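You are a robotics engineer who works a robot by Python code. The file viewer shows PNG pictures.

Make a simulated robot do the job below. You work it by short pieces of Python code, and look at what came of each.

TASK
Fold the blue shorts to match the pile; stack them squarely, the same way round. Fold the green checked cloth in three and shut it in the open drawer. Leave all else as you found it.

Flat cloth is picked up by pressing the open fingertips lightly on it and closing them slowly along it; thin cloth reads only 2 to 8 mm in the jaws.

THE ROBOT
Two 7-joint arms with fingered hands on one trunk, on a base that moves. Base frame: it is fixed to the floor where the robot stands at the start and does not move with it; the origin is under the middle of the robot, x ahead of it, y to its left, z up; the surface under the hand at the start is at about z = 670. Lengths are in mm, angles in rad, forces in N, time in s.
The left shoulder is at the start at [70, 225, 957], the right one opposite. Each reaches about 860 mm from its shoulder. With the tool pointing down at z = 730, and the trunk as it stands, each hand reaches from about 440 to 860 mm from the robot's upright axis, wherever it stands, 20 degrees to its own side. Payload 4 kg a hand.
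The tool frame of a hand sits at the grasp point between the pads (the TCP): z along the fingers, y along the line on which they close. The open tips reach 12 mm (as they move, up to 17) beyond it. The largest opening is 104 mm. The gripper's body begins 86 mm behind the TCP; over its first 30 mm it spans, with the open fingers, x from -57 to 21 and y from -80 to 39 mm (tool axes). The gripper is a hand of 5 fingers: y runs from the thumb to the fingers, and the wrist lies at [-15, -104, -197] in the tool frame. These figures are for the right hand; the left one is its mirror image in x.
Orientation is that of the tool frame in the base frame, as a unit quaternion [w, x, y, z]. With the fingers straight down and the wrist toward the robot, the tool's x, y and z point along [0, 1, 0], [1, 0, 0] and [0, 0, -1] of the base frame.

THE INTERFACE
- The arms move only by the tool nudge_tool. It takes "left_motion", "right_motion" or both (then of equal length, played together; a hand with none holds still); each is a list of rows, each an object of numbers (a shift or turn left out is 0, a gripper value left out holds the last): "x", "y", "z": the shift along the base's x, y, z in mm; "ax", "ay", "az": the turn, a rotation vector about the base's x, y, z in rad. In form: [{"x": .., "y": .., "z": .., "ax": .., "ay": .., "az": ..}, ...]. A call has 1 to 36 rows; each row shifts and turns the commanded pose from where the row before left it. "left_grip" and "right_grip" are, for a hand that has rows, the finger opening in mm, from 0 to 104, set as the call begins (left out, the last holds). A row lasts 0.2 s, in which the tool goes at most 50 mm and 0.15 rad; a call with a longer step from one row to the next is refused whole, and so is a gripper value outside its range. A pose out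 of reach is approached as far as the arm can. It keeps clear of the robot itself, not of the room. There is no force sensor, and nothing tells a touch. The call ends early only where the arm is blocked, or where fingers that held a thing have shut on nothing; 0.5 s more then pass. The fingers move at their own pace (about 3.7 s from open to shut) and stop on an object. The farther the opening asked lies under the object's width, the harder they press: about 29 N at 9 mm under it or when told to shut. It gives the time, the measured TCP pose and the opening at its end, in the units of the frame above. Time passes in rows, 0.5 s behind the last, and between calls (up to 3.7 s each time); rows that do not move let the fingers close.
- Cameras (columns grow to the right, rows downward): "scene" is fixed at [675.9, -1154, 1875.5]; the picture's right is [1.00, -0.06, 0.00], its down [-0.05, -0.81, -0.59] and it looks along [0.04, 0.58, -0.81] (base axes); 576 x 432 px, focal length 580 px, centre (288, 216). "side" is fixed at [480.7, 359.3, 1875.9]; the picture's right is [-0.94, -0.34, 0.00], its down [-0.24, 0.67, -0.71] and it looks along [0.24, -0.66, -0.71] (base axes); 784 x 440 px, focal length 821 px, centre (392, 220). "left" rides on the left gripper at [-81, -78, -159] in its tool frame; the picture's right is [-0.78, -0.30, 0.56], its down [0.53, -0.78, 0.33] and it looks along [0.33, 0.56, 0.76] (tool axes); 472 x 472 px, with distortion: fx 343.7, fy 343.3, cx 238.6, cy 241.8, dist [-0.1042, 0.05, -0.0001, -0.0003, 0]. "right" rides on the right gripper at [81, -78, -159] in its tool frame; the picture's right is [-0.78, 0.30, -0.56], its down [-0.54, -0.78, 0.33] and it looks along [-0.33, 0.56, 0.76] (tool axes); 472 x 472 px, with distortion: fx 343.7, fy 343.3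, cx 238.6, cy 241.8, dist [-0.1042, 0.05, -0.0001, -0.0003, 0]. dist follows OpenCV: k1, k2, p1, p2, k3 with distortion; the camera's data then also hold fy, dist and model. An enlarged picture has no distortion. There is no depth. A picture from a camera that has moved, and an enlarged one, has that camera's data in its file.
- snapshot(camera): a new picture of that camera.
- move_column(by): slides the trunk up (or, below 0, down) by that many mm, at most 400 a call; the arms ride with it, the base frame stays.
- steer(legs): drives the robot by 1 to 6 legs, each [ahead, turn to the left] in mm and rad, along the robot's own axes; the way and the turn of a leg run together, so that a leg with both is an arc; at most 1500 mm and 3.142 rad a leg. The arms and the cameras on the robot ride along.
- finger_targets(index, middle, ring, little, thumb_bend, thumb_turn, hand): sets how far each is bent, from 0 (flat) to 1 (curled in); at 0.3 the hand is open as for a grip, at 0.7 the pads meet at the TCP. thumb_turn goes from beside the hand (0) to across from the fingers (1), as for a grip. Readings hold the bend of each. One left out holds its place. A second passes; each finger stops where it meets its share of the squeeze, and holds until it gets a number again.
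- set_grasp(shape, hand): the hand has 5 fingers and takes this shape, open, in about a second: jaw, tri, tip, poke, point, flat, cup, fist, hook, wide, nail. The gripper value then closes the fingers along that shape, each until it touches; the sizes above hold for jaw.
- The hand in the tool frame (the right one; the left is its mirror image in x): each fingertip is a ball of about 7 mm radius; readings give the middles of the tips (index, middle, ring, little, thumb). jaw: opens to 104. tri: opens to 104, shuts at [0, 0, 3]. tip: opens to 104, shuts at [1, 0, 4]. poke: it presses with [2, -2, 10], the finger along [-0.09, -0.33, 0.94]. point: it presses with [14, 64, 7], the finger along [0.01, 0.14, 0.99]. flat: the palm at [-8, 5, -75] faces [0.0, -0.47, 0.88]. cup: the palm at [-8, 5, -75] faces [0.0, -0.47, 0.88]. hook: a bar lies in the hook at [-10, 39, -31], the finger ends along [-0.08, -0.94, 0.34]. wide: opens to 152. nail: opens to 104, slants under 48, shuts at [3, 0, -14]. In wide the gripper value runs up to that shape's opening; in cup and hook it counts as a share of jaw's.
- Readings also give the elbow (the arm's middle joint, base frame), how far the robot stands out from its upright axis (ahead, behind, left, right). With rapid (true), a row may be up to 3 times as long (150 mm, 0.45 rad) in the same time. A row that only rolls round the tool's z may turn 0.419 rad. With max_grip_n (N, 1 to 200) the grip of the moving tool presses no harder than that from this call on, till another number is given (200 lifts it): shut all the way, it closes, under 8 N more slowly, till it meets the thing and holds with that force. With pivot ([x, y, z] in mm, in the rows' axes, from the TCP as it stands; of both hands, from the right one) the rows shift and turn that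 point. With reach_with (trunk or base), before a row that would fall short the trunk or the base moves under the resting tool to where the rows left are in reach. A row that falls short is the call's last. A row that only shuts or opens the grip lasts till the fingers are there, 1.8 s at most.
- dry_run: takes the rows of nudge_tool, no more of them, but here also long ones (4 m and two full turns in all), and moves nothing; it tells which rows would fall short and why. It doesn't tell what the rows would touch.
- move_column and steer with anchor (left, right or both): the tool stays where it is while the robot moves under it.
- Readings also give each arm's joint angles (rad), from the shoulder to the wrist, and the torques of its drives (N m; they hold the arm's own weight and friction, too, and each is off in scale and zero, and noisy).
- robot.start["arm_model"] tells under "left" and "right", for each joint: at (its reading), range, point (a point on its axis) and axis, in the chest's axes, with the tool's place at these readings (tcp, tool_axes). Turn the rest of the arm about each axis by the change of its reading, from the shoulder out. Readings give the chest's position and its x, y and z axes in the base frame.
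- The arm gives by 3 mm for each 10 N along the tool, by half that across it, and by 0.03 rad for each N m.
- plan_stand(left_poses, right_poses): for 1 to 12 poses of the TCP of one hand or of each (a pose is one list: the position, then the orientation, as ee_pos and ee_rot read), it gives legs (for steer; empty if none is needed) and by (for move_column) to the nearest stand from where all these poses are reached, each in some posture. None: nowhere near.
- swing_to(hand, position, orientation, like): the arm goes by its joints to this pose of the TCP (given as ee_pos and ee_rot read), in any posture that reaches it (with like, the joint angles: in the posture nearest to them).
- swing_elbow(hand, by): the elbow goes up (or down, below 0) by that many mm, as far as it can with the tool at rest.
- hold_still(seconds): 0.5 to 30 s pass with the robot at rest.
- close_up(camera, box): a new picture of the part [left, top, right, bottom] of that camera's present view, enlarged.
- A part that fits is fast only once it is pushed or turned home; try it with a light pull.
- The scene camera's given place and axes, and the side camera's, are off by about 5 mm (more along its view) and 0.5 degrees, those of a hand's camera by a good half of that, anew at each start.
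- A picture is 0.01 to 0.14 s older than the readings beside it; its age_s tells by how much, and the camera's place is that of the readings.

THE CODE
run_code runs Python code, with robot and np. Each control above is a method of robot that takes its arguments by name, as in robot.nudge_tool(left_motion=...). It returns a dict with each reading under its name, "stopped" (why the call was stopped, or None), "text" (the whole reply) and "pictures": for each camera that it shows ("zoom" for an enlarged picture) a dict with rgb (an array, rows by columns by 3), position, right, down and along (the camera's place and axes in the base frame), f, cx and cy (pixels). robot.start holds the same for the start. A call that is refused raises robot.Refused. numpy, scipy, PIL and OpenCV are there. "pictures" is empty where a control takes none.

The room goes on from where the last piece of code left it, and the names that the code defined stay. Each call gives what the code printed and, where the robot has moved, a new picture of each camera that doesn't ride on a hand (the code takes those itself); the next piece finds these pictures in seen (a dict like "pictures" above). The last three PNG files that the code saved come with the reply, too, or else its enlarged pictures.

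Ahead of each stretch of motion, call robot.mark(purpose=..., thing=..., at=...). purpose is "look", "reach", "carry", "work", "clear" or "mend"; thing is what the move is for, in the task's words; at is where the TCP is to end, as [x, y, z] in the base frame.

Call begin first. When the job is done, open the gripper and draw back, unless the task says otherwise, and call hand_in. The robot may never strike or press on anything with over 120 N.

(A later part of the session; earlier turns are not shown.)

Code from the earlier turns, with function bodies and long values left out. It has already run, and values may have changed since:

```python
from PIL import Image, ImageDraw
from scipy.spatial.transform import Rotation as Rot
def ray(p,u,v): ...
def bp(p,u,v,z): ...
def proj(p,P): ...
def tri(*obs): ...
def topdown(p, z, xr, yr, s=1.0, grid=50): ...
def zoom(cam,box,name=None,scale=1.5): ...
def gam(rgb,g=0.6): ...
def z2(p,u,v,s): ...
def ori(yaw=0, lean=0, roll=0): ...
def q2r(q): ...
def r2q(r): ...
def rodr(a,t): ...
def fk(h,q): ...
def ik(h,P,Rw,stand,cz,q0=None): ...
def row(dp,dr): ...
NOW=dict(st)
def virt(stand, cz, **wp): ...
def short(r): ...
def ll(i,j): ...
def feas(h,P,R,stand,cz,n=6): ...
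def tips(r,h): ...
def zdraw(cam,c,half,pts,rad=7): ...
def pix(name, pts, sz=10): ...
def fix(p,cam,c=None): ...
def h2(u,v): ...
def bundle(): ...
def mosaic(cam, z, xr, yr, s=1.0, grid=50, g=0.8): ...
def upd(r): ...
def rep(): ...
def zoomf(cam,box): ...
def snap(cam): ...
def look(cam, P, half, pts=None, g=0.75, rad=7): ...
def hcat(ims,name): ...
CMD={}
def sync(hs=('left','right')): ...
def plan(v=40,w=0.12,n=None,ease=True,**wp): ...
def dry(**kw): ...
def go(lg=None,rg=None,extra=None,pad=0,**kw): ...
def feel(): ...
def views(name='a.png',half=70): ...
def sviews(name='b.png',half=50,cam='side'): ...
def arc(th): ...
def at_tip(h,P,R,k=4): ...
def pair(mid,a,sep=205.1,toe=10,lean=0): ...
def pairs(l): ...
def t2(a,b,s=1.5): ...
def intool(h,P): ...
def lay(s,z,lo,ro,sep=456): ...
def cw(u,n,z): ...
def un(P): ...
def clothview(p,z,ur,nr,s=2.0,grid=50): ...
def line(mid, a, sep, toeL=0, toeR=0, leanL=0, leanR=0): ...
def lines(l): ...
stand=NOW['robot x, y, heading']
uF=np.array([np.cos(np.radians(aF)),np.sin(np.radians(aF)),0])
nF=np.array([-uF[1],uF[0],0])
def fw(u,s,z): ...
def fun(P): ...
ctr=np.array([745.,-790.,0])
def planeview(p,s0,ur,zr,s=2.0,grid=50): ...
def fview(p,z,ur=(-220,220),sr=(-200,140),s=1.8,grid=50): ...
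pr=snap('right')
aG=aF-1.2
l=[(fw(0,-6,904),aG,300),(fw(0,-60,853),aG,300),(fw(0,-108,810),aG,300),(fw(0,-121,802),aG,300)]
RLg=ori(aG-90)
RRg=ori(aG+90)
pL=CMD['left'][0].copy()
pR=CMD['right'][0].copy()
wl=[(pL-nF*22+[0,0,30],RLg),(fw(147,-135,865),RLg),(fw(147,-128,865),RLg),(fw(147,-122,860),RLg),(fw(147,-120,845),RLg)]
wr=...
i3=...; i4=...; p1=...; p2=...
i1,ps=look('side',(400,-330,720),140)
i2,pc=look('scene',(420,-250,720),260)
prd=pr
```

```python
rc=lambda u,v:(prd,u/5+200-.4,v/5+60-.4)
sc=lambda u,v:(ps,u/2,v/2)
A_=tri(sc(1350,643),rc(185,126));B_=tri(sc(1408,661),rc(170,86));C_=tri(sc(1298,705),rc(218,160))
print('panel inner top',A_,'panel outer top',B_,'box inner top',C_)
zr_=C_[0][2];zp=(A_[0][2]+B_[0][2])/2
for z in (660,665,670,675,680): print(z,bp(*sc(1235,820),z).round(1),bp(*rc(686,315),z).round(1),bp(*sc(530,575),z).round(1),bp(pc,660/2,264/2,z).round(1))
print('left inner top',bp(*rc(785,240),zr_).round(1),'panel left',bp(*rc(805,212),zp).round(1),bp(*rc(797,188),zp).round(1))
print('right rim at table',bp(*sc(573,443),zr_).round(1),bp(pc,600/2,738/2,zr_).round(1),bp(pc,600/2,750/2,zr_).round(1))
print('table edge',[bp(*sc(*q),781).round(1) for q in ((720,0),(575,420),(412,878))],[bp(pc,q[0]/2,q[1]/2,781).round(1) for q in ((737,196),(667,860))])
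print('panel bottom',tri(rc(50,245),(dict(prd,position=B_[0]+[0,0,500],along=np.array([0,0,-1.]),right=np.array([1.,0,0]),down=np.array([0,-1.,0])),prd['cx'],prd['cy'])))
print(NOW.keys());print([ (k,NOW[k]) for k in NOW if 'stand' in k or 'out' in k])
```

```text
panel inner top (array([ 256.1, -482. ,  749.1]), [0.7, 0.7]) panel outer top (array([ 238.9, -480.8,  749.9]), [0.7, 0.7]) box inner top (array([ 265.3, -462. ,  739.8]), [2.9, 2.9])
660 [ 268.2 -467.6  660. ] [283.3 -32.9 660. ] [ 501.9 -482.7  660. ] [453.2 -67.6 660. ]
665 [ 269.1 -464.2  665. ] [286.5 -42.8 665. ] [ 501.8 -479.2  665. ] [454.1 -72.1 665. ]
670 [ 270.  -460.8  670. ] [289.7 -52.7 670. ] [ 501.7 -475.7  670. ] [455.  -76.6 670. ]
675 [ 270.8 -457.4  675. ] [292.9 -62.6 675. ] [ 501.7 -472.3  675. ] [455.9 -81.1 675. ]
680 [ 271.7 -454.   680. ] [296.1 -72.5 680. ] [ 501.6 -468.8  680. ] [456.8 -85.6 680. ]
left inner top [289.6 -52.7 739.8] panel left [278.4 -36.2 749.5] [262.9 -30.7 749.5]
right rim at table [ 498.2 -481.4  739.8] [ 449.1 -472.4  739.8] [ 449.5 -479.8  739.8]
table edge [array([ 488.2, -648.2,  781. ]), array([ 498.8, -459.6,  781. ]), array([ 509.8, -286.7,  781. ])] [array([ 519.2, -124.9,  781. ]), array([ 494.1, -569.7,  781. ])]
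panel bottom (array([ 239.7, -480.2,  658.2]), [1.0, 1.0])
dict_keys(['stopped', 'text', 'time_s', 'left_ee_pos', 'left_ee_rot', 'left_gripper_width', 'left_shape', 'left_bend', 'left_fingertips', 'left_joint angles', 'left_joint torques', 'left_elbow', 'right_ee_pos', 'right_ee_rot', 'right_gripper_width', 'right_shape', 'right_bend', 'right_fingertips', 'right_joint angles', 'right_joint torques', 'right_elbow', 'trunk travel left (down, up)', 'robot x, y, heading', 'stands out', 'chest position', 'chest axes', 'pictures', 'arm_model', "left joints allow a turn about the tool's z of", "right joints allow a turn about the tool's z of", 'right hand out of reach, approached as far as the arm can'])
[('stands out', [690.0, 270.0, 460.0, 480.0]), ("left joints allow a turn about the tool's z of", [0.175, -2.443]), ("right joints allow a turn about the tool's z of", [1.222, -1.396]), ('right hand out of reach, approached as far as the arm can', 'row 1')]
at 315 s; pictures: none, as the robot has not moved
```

```python
def vplane(p,u,v):
    o,d=ray(p,u,v);n=np.array([-d[1],d[0]]);n/=np.linalg.norm(n);return n,n@o[:2]
def inter(a,b):
    return np.linalg.solve(np.array([a[0],b[0]]),np.array([a[1],b[1]]))
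def body(P,s=None):
    s=s or NOW['robot x, y, heading'];return Rot.from_euler('z',-s[2]).apply([P[0]-s[0],P[1]-s[1],0])[:2].round(0)
k=472/800
e1=inter(vplane(ps,1200/2,570/2),vplane(prd,(1100-800)*k,243*k));print('front-left edge',e1,body(e1))
sc_=snap('side')
i1,pq=look('side',(280,-620,700),260);i1.resize((i1.width*2,i1.height*2),Image.BICUBIC).save('a.png')
print('floor seen',[bp(prd,u*k,v*k,0).round(0) for u,v in ((5,5),(5,240),(170,5),(420,5),(460,60))])
aD=np.radians(-3.4);dD=np.array([np.cos(aD),np.sin(aD),0]);lD=np.array([-dD[1],dD[0],0]);OD=np.array([279.,-257.5,0])
def dw(d,l,z): return OD+dD*d+lD*l+[0,0,z]
def dun(P): P=np.array(P);return np.array([(P-OD)@dD,(P-OD)@lD,P[2]]).round(1)
def drive(s,legs):
    x,y,t=s
    for a,b in legs:
        ch=a if abs(b)<1e-6 else 2*a/b*np.sin(b/2)
        x+=ch*np.cos(t+b/2);y+=ch*np.sin(t+b/2);t+=b
    return [x,y,t]
legs=[[-300,0],[-170,0.78]]
S2=drive(stand,legs);print(S2)
RD0=ori(-3.4,5)
print(short(virt(S2,1184,left=[(dw(40,135,1000),RD0),(dw(30,135,815),RD0),(dw(172,135,688),RD0),(dw(160,135,850),RD0),(dw(-90,60,850),ori(-3.4,30)),(dw(-90,30,705),ori(-3.4,45)),(dw(200,30,705),ori(-3.4,45))],
 right=[(dw(40,-135,1000),RD0),(dw(30,-135,815),RD0),(dw(172,-135,688),RD0),(dw(160,-135,850),RD0),(dw(20,-320,900),RD0),(dw(20,-320,900),RD0),(dw(20,-320,900),RD0)])))
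```

```text
front-left edge [ 289.6483537 -558.7360638] [-63.  63.]
floor seen [array([-714., -577.,    0.]), array([-127., -733.,    0.]), array([-817., -170.,    0.]), array([-1099.,   945.,     0.]), array([-840., 1023.,    0.])]
[np.float64(-118.63114517218867), np.float64(-516.6406423009001), 0.36600000000000005]
right hand would fall short: row 5, 6, 7 (row 5: joint 4 at its end (1 is at the shoulder); short by 40.0 mm and 0.0 rad; the last pose is in reach with the trunk moved by 100.0 mm; with reach_with the robot looks for a place from
at 315 s; pictures: scene, side, a.png
```

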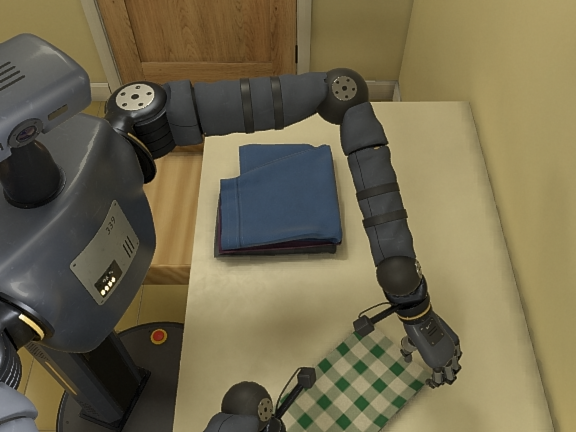

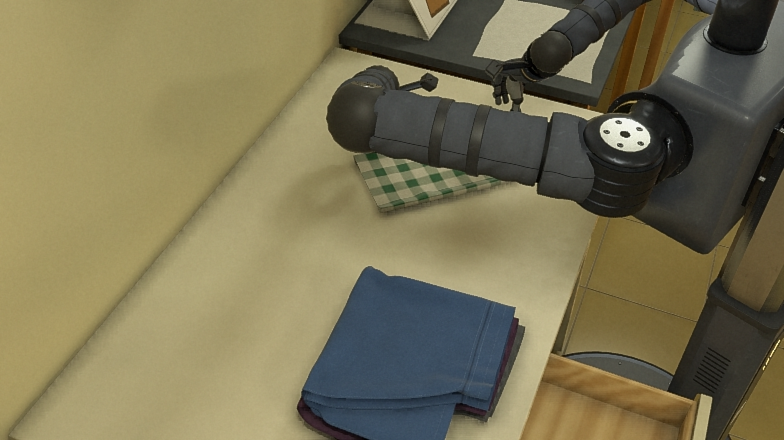

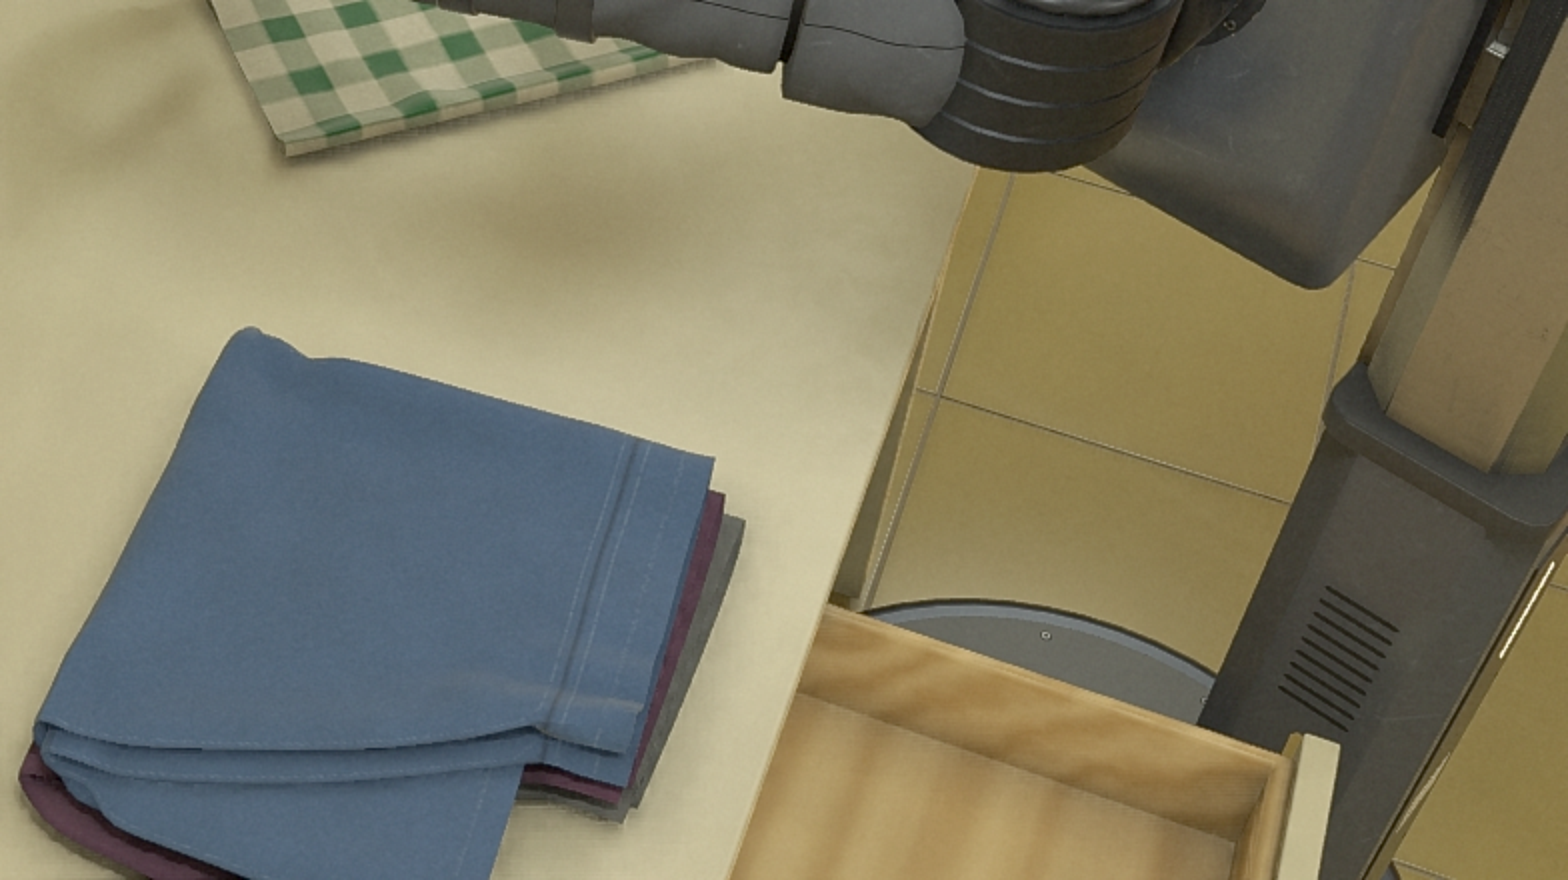

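```python
RG=ori(aG-90)
gL=fw(136,-112,0);gR=fw(-134,-107.5,0)
robot.mark(purpose='reach',thing='green checked cloth',at=[float(v) for v in gL+[0,0,795]])
go(left=[(gL+[0,0,815],RG),(gL+[0,0,800],RG),(gL+[0,0,792],RG)],right=[(gR+[0,0,815],RG),(gR+[0,0,800],RG),(gR+[0,0,792],RG)],v=14)
for h in ('left','right'): print(h,[fun(t) for t in tips(NOW,h)])
views('a.png',60)
```

```text
left at [920.7, -790.2, 793.9] err [-0.5 -1.8  1.9] rot 0.2 w 40.8
right at [711.6, -958.2, 793.2] err [0.2 0.3 1.2] rot 0.5 w 41.1
left [array([ 127.9, -140. ,  790.3]), array([ 144.5, -140.7,  789.9]), array([ 159.8, -141.6,  793.2]), array([ 176.8, -144. ,  805.5]), array([135.2, -85.7, 790.7])]
right [array([-128.1, -135.2,  789.2]), array([-145. , -134.2,  789.4]), array([-160.7, -134.4,  793.2]), array([-177.7, -136.2,  805.1]), array([-133.3,  -80. ,  790.3])]
at 316 s; pictures: scene, side, a.png
```

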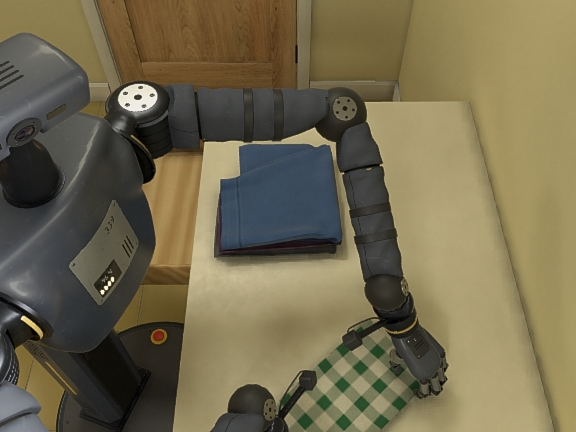

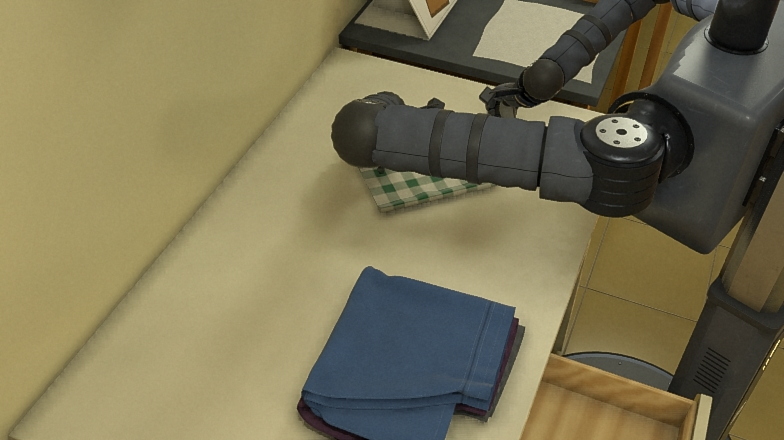

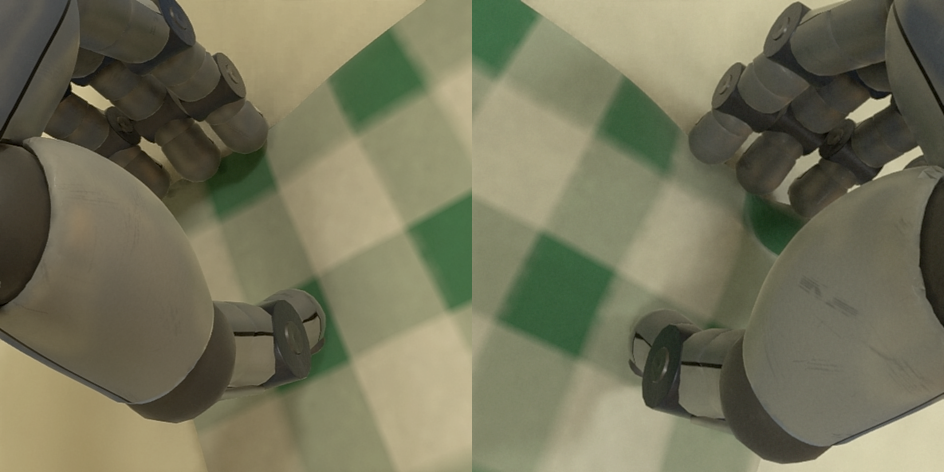

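```python
go(lg=0,rg=0,left=[(gL+[0,0,790.3],RG)],right=[(gR+[0,0,790],RG)],n=1,ease=False,pad=8)
views('a.png',60)
robot.mark(purpose='carry',thing='green checked cloth',at=[float(v) for v in dw(172,135,688)])
go(left=[(gL+nF*25+uF*1+[0,0,835],RG)],right=[(gR+nF*25-uF*1+[0,0,835],RG)],v=15)
views('b.png',90)
i2,p2=look('scene',fw(80,-70,810),110);i2.resize((i2.width*2,i2.height*2),Image.BICUBIC).save('c.png')
```

```text
left at [921.3, -791.6, 795.3] err [ 0.1 -3.2  5. ] rot 0.5 w 0.0
right at [712.1, -958.0, 793.2] err [0.7 0.5 3.2] rot 0.6 w 4.2
left at [905.0, -770.3, 835.2] err [-0.9 -1.7  0.2] rot 0.3 w 0.0
right at [694.7, -939.7, 834.6] err [ 0.1  0.3 -0.4] rot 0.4 w 0.0
at 320 s; pictures: scene, side, a.png, b.png, c.png
```

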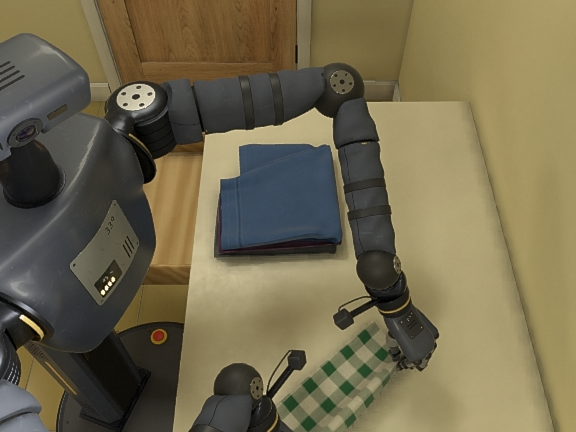

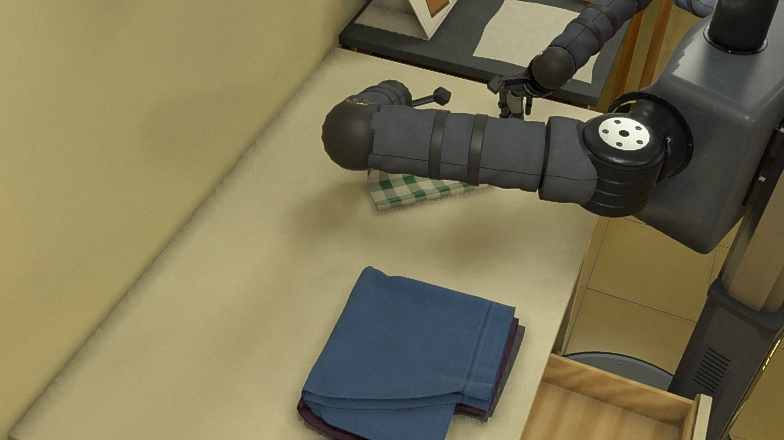

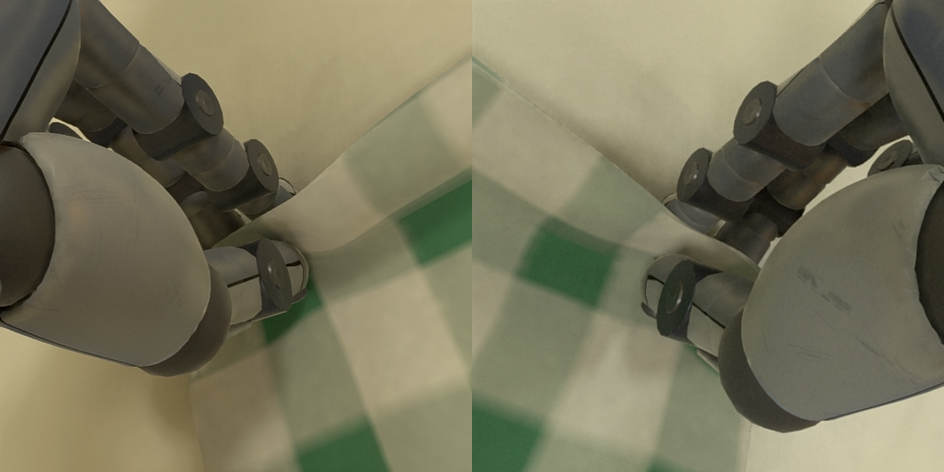

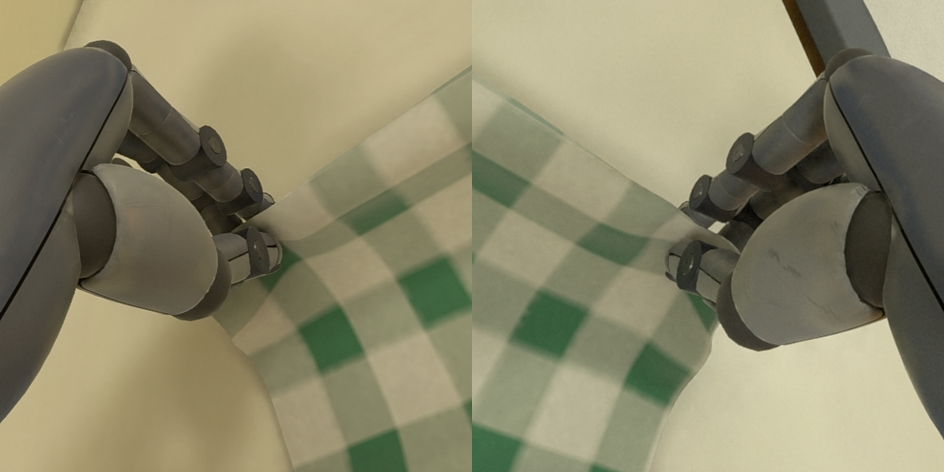

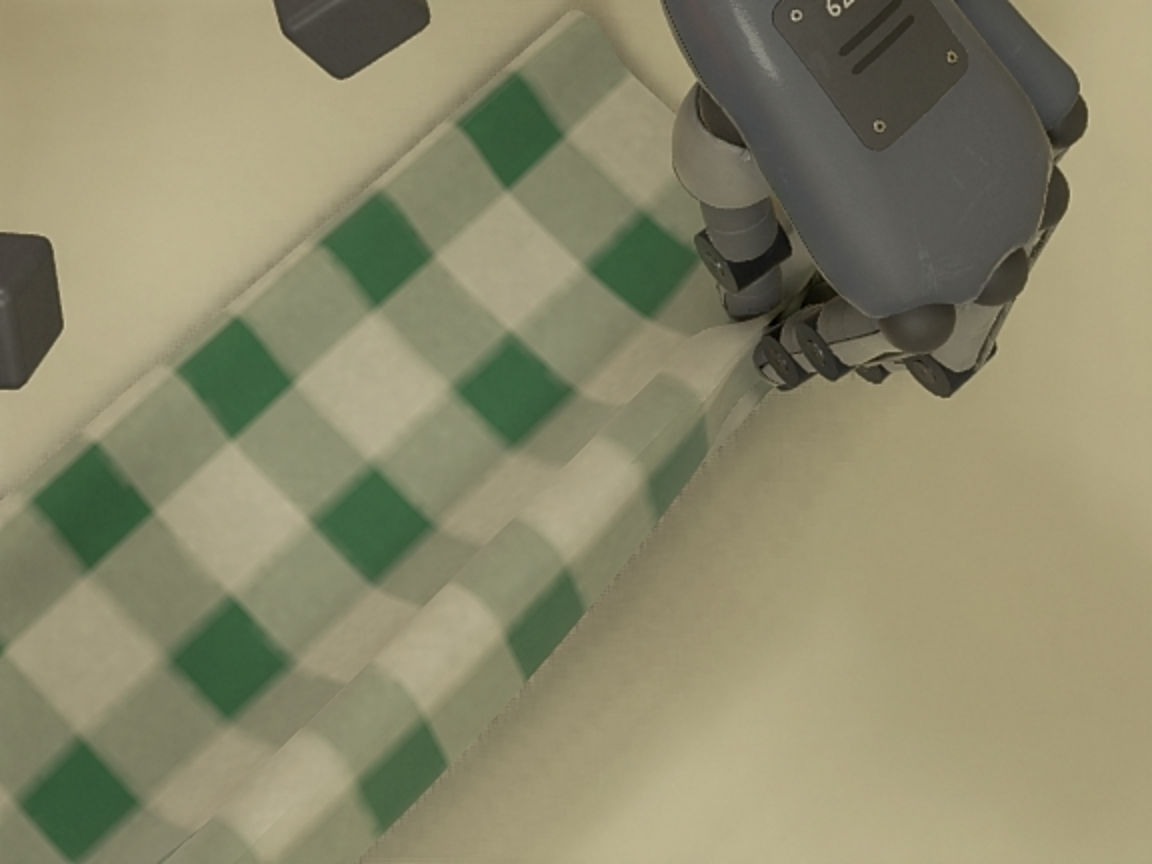

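```python
def both(s,z,ex=1.5): return (gL+nF*s+uF*ex+[0,0,z],RG),(gR+nF*s-uF*ex+[0,0,z],RG)
w=[both(75,900),both(80,950),both(70,1010)]
kw=dict(left=[k[0] for k in w],right=[k[1] for k in w],v=28)
if dry(**kw):
    go(**kw)
    rep()
    i2,p2=look('scene',fw(20,-40,940),150);i1,p1=look('side',fw(0,-40,930),150);hcat([i1,i2],'a.png')
    i2.resize((i2.width*2,i2.height*2),Image.BICUBIC).save('c.png')
    views('b.png',130)
```

```text
dry 9 rows: every row is in reach
left at [876.4, -735.3, 1010.0] err [-0.9 -1.5  0. ] rot 0.3 w 0.0
right at [665.0, -905.7, 1010.2] err [-0.3  0.1  0.2] rot 0.4 w 0.0
t 322.7 base [321.7, -641.3, -0.414] chest [321.9, -641.6, 1185.4]
left [876.4, -735.3, 1010.0] [0.0, 0.944, 0.331, -0.002] w 0.0 q [2.012, 0.799, -2.056, 1.951, 1.342, -0.805, 0.799] elbow [770.0, -347.0, 1281.0]
right [665.0, -905.7, 1010.2] [0.0, 0.942, 0.335, 0.002] w 0.0 q [1.862, 0.527, -1.766, 2.314, 1.215, -1.768, 2.225] elbow [496.0, -1126.0, 1267.0]
at 323 s; pictures: scene, side, a.png, c.png, b.png
```

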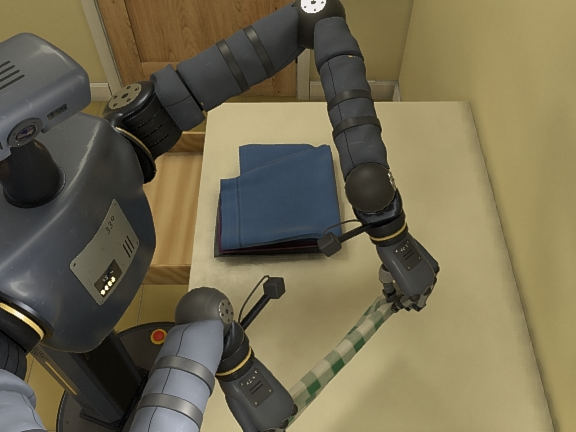

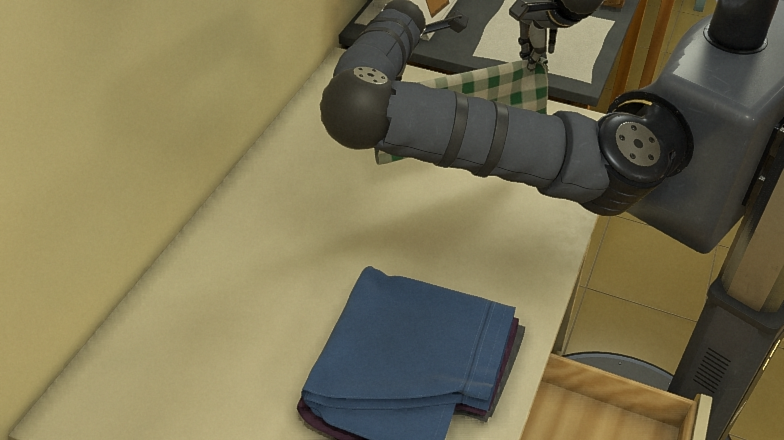

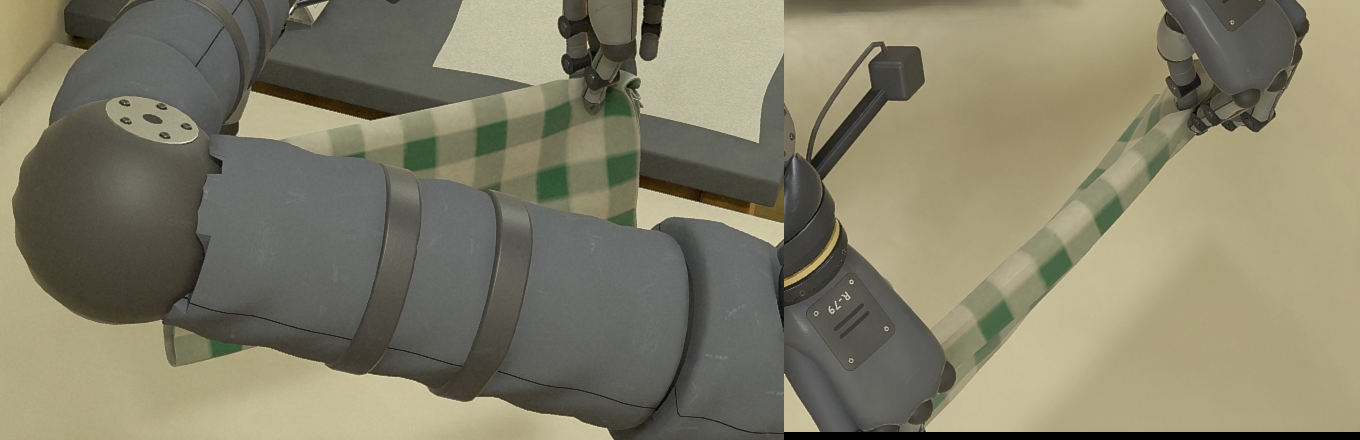

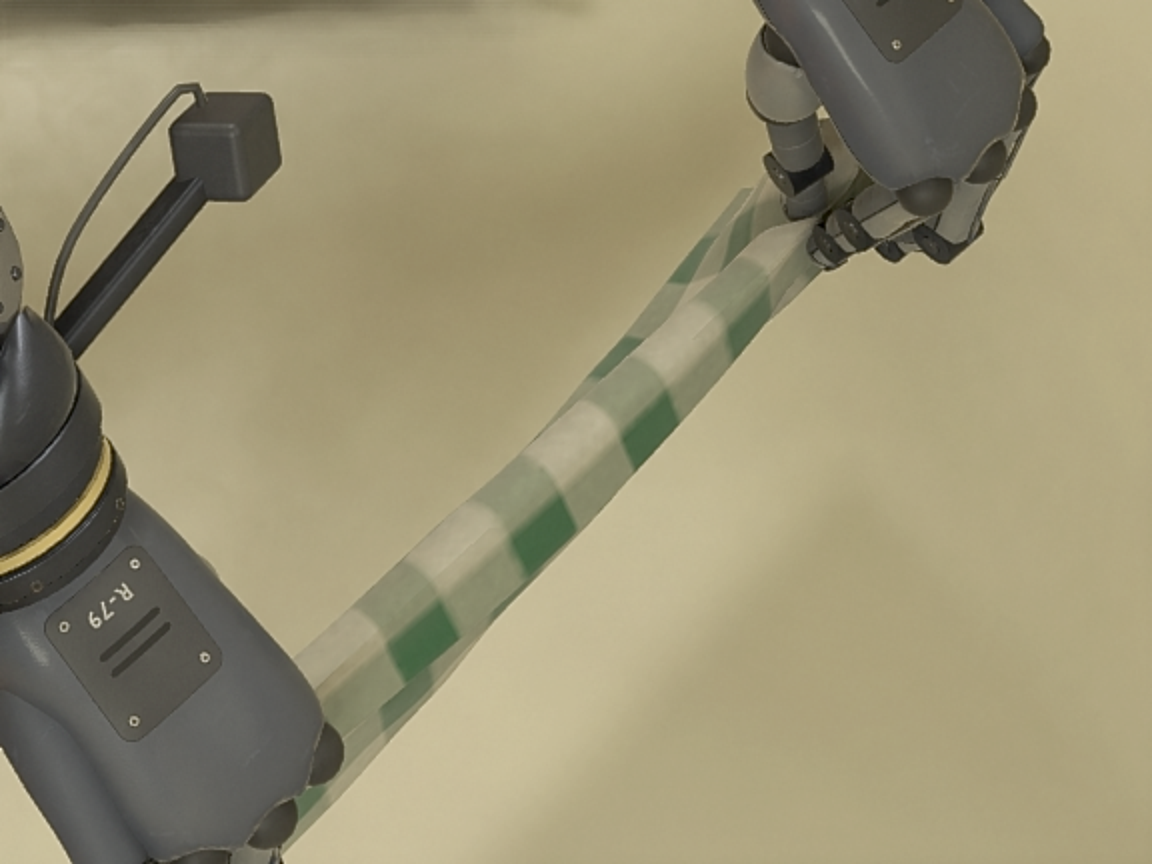

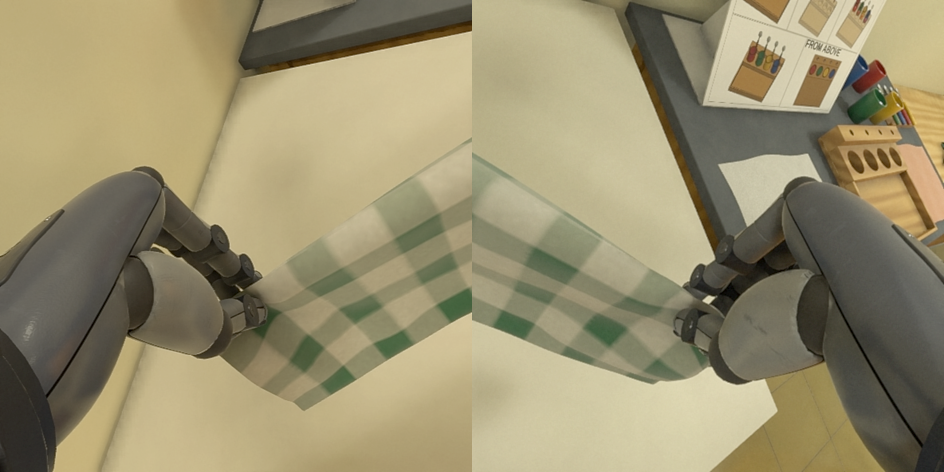

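```python
o,d=ray(p1,175,366);t=(-40-(o-ctr)@nF)/(d@nF);print('lower corner',fun(o+t*d))
legs=[[-350,0],[-110,0.80]]
S2=drive(stand,legs);print(np.round(S2,2))
RD0=ori(-3.4,5)
print(short(virt(S2,1184,left=[(dw(40,136,1000),RD0),(dw(30,136,815),RD0),(dw(172,136,688),RD0),(dw(160,136,850),RD0),(dw(-90,60,850),ori(-3.4,30)),(dw(-90,30,705),ori(-3.4,45)),(dw(200,30,705),ori(-3.4,45))],
 right=[(dw(40,-136,1000),RD0),(dw(30,-136,815),RD0),(dw(172,-136,688),RD0),(dw(160,-136,850),RD0)]+[(dw(120,-300,900),RD0)]*3)))
```

```text
lower corner [156.3 -40.  846.9]
[-1.0581e+02 -4.9900e+02  3.9000e-01]
every row is in reach
at 323 s; pictures: scene, side
```

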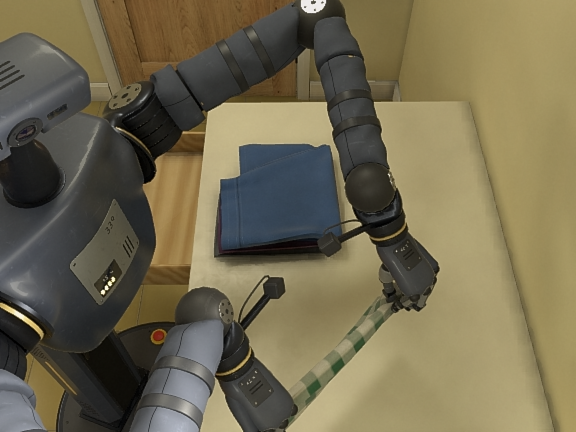

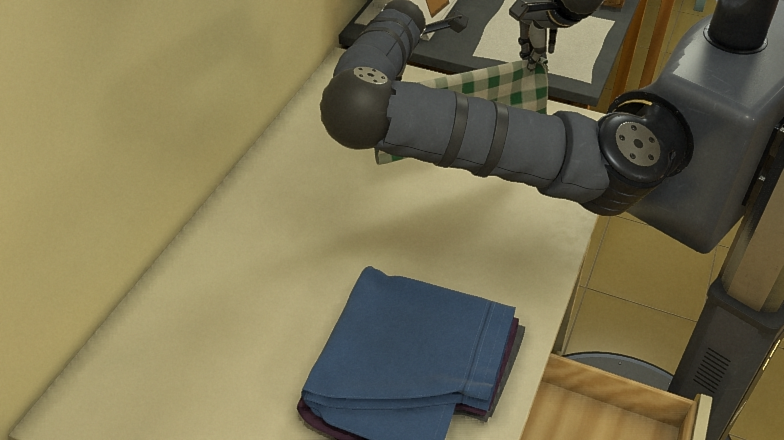

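```python
robot.mark(purpose='carry',thing='green checked cloth',at=[float(v) for v in dw(172,136,688)])
r=upd(robot.steer(legs=legs));print(r['stopped']);sync();rep()
for h in ('left','right'): print(h,dun(NOW[h+'_ee_pos']))
i2,p2=look('scene',dw(60,0,830),260);i1,p1=look('side',dw(100,-60,800),260);hcat([i1,i2],'a.png')
pl=snap('left');pr=snap('right')
hcat([Image.fromarray(gam(pl['rgb'],.75)).resize((800,800),Image.BICUBIC),Image.fromarray(gam(pr['rgb'],.75)).resize((800,800),Image.BICUBIC)],'b.png')
```

```text
None
t 327.7 base [-108.2, -500.4, 0.393] chest [-106.3, -500.9, 1185.4]
left [345.3, -165.6, 1009.7] [0.001, 0.738, 0.674, -0.001] w 0.0 q [2.009, 0.801, -2.054, 1.951, 1.339, -0.803, 0.799] elbow [-8.0, 27.0, 1280.0]
right [321.9, -435.9, 1009.6] [-0.001, 0.736, 0.678, 0.002] w 0.0 q [1.861, 0.525, -1.766, 2.314, 1.213, -1.77, 2.227] elbow [365.0, -710.0, 1266.0]
left [  60.7   95.7 1009.7]
right [  53.4 -175.5 1009.6]
at 328 s; pictures: scene, side, a.png, b.png
```

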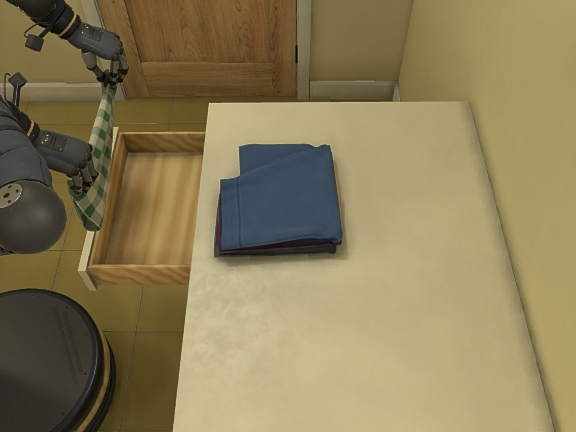

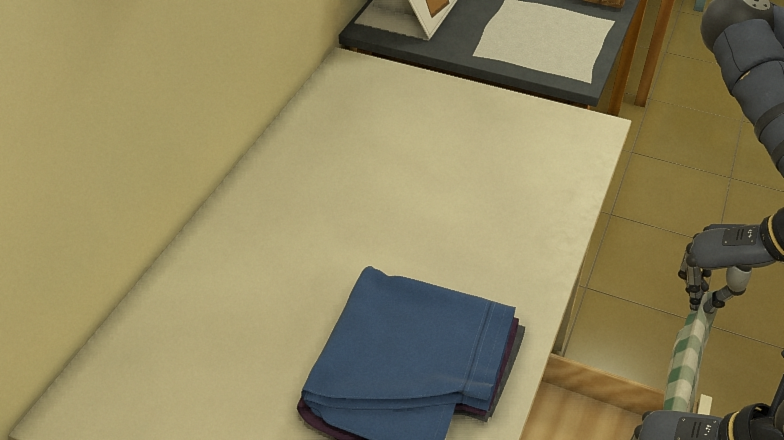

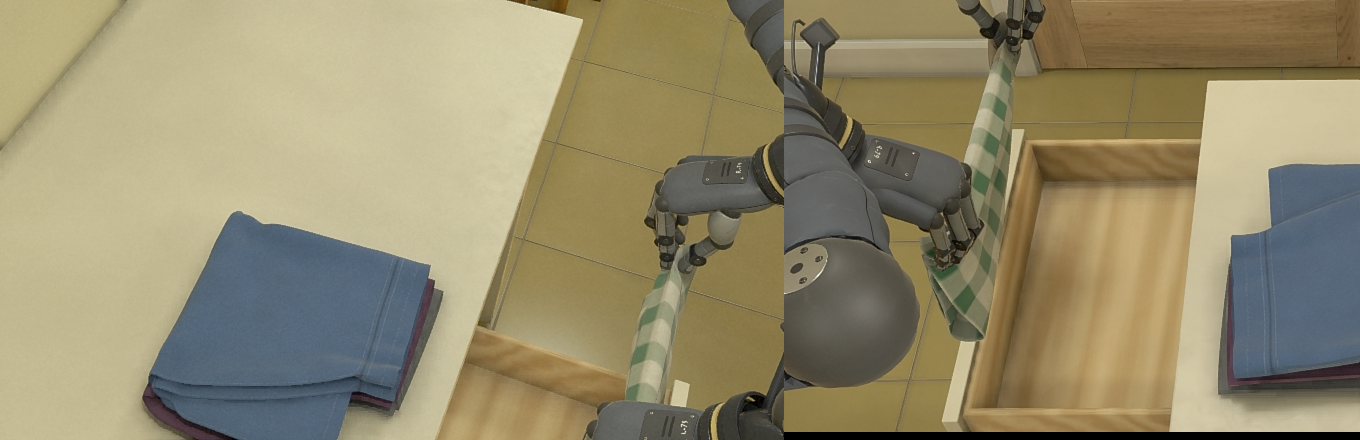

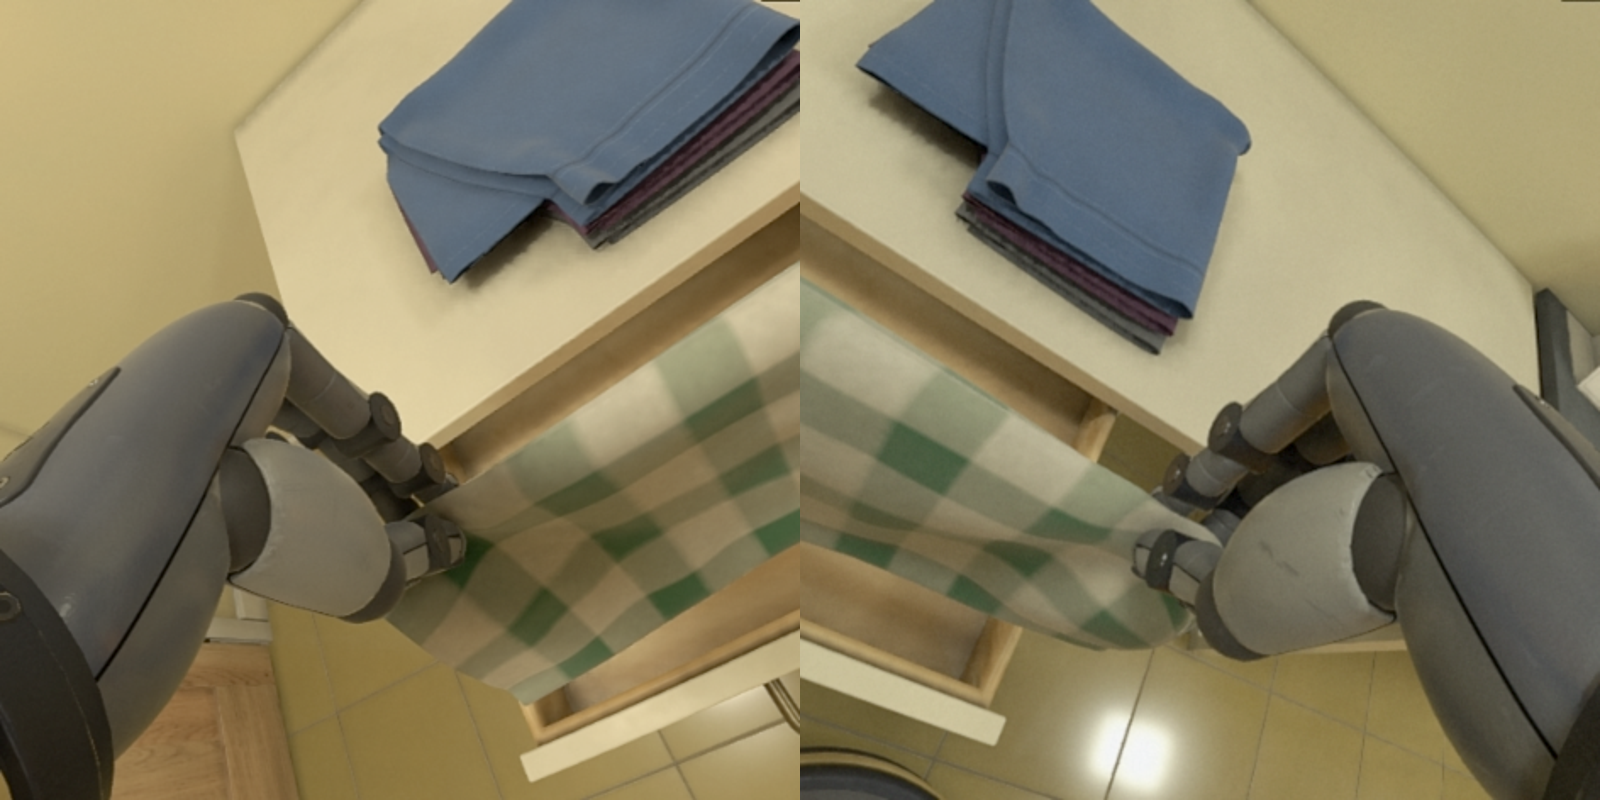

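```python
tp=np.vstack([tips(NOW,'left'),tips(NOW,'right')])
i1,p1=look('side',NOW['right_ee_pos'],70,pts=tp);i2,p2=look('scene',dw(50,-170,950),110,pts=tp);i3,p3=look('scene',dw(50,60,960),110,pts=tp)
hcat([i2.resize((960,720),Image.BICUBIC),i3.resize((960,720),Image.BICUBIC)],'a.png');i1.save('b.png')
# drawer corners drawn into the hand pictures
cor=[dw(0,204.5,740),dw(0,-204.5,740),dw(0,204.5,670),dw(0,-204.5,670),dw(-26,225,750),dw(-26,-225,750),dw(233,204,781),dw(233,-204,781)]
i4,p4=look('left',dw(0,120,740),170,pts=cor,rad=3);i5,p5=look('right',dw(60,-170,740),170,pts=cor,rad=3)
hcat([i4.resize((800,800),Image.BICUBIC),i5.resize((800,800),Image.BICUBIC)],'c.png')
```

```text
at 328 s; pictures: a.png, b.png, c.png
```

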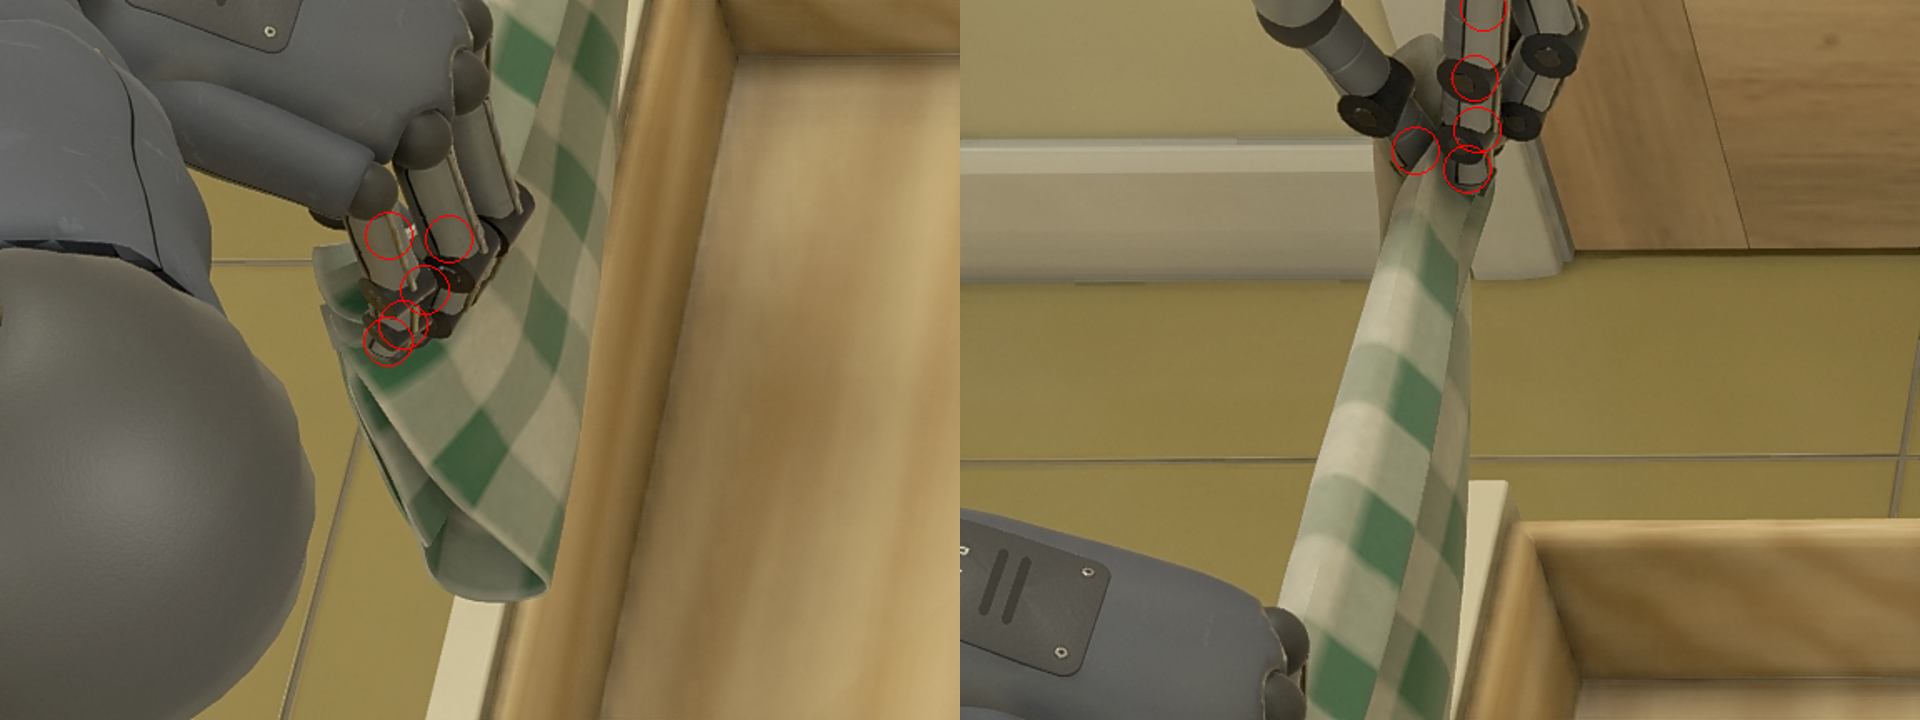

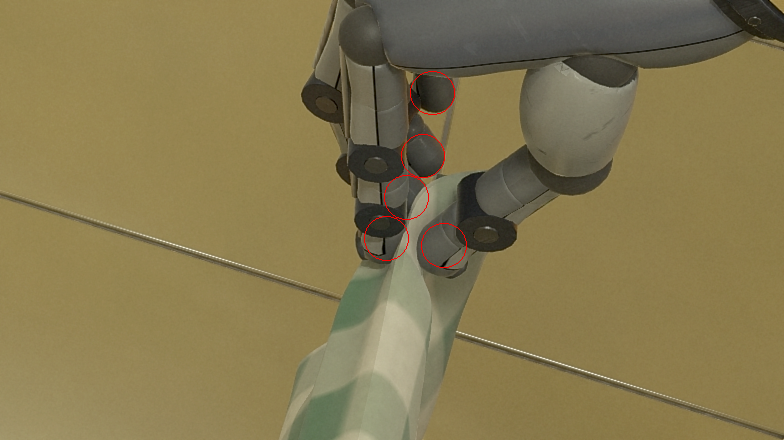

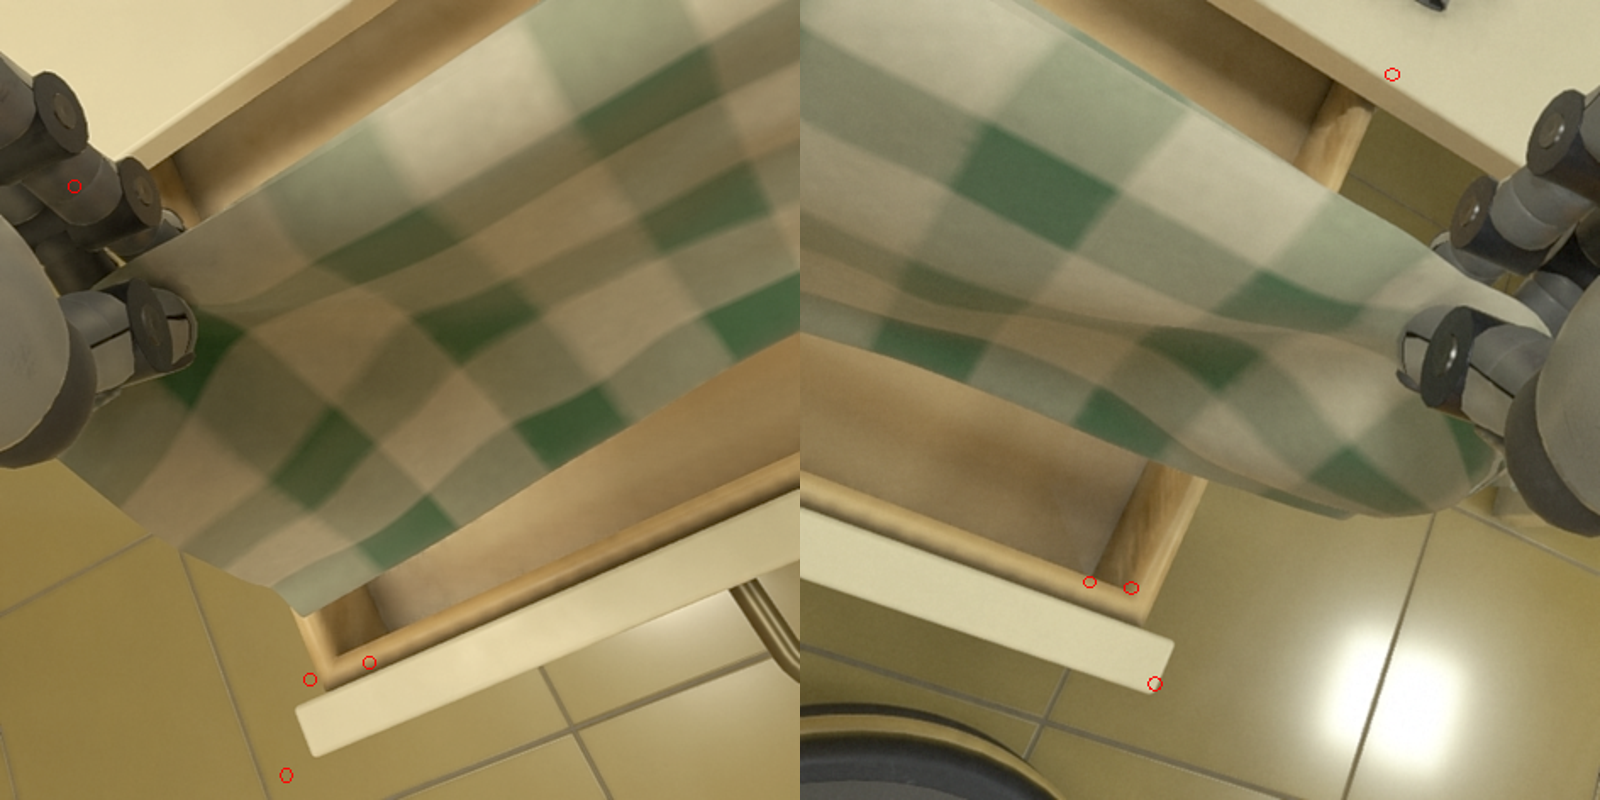

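```python
k=472/800
TL=tri((p3,(1535-960)*.6,535*.6),(p4,333*k,655*k));print('left inner top',TL,dun(TL[0]))
for z in (660,665,670,675): print(z,dun(bp(p3,(1583-960)*.6,678*.6,z)),dun(bp(p3,(1918-960)*.6,677*.6,z)))
i6,p6=look('scene',dw(80,-150,720),130);i6.resize((1152,864),Image.BICUBIC).save('a.png')
print('right inner top (hand cam)',[dun(bp(p5,(1128-800)*k,590*k,z)) for z in (735,740,745)])
print('panel',[dun(bp(p4,u*k,v*k,750)) for u,v in ((296,708),(316,755))],[dun(bp(p5,(u-800)*k,v*k,750)) for u,v in ((1174,643),(1152,693))])
```

```text
left inner top (array([295.3, -70. , 750.4]), [1.6, 1.6]) [  5.2 188.1 750.4]
660 [-5.000e-01  2.045e+02  6.600e+02] [120.6 204.1 660. ]
665 [  1.3 200.  665. ] [122.  199.7 665. ]
670 [  3.1 195.6 670. ] [123.3 195.3 670. ]
675 [  5.  191.1 675. ] [124.7 190.8 675. ]
right inner top (hand cam) [array([-7.000e-01, -2.049e+02,  7.350e+02]), array([  -1. , -203.6,  740. ]), array([  -1.2, -202.4,  745. ])]
panel [array([ -7.1, 210.4, 750. ]), array([-23.6, 209.9, 750. ])] [array([ -12.1, -225.4,  750. ]), array([ -28.8, -225.3,  750. ])]
at 328 s; pictures: a.png
```

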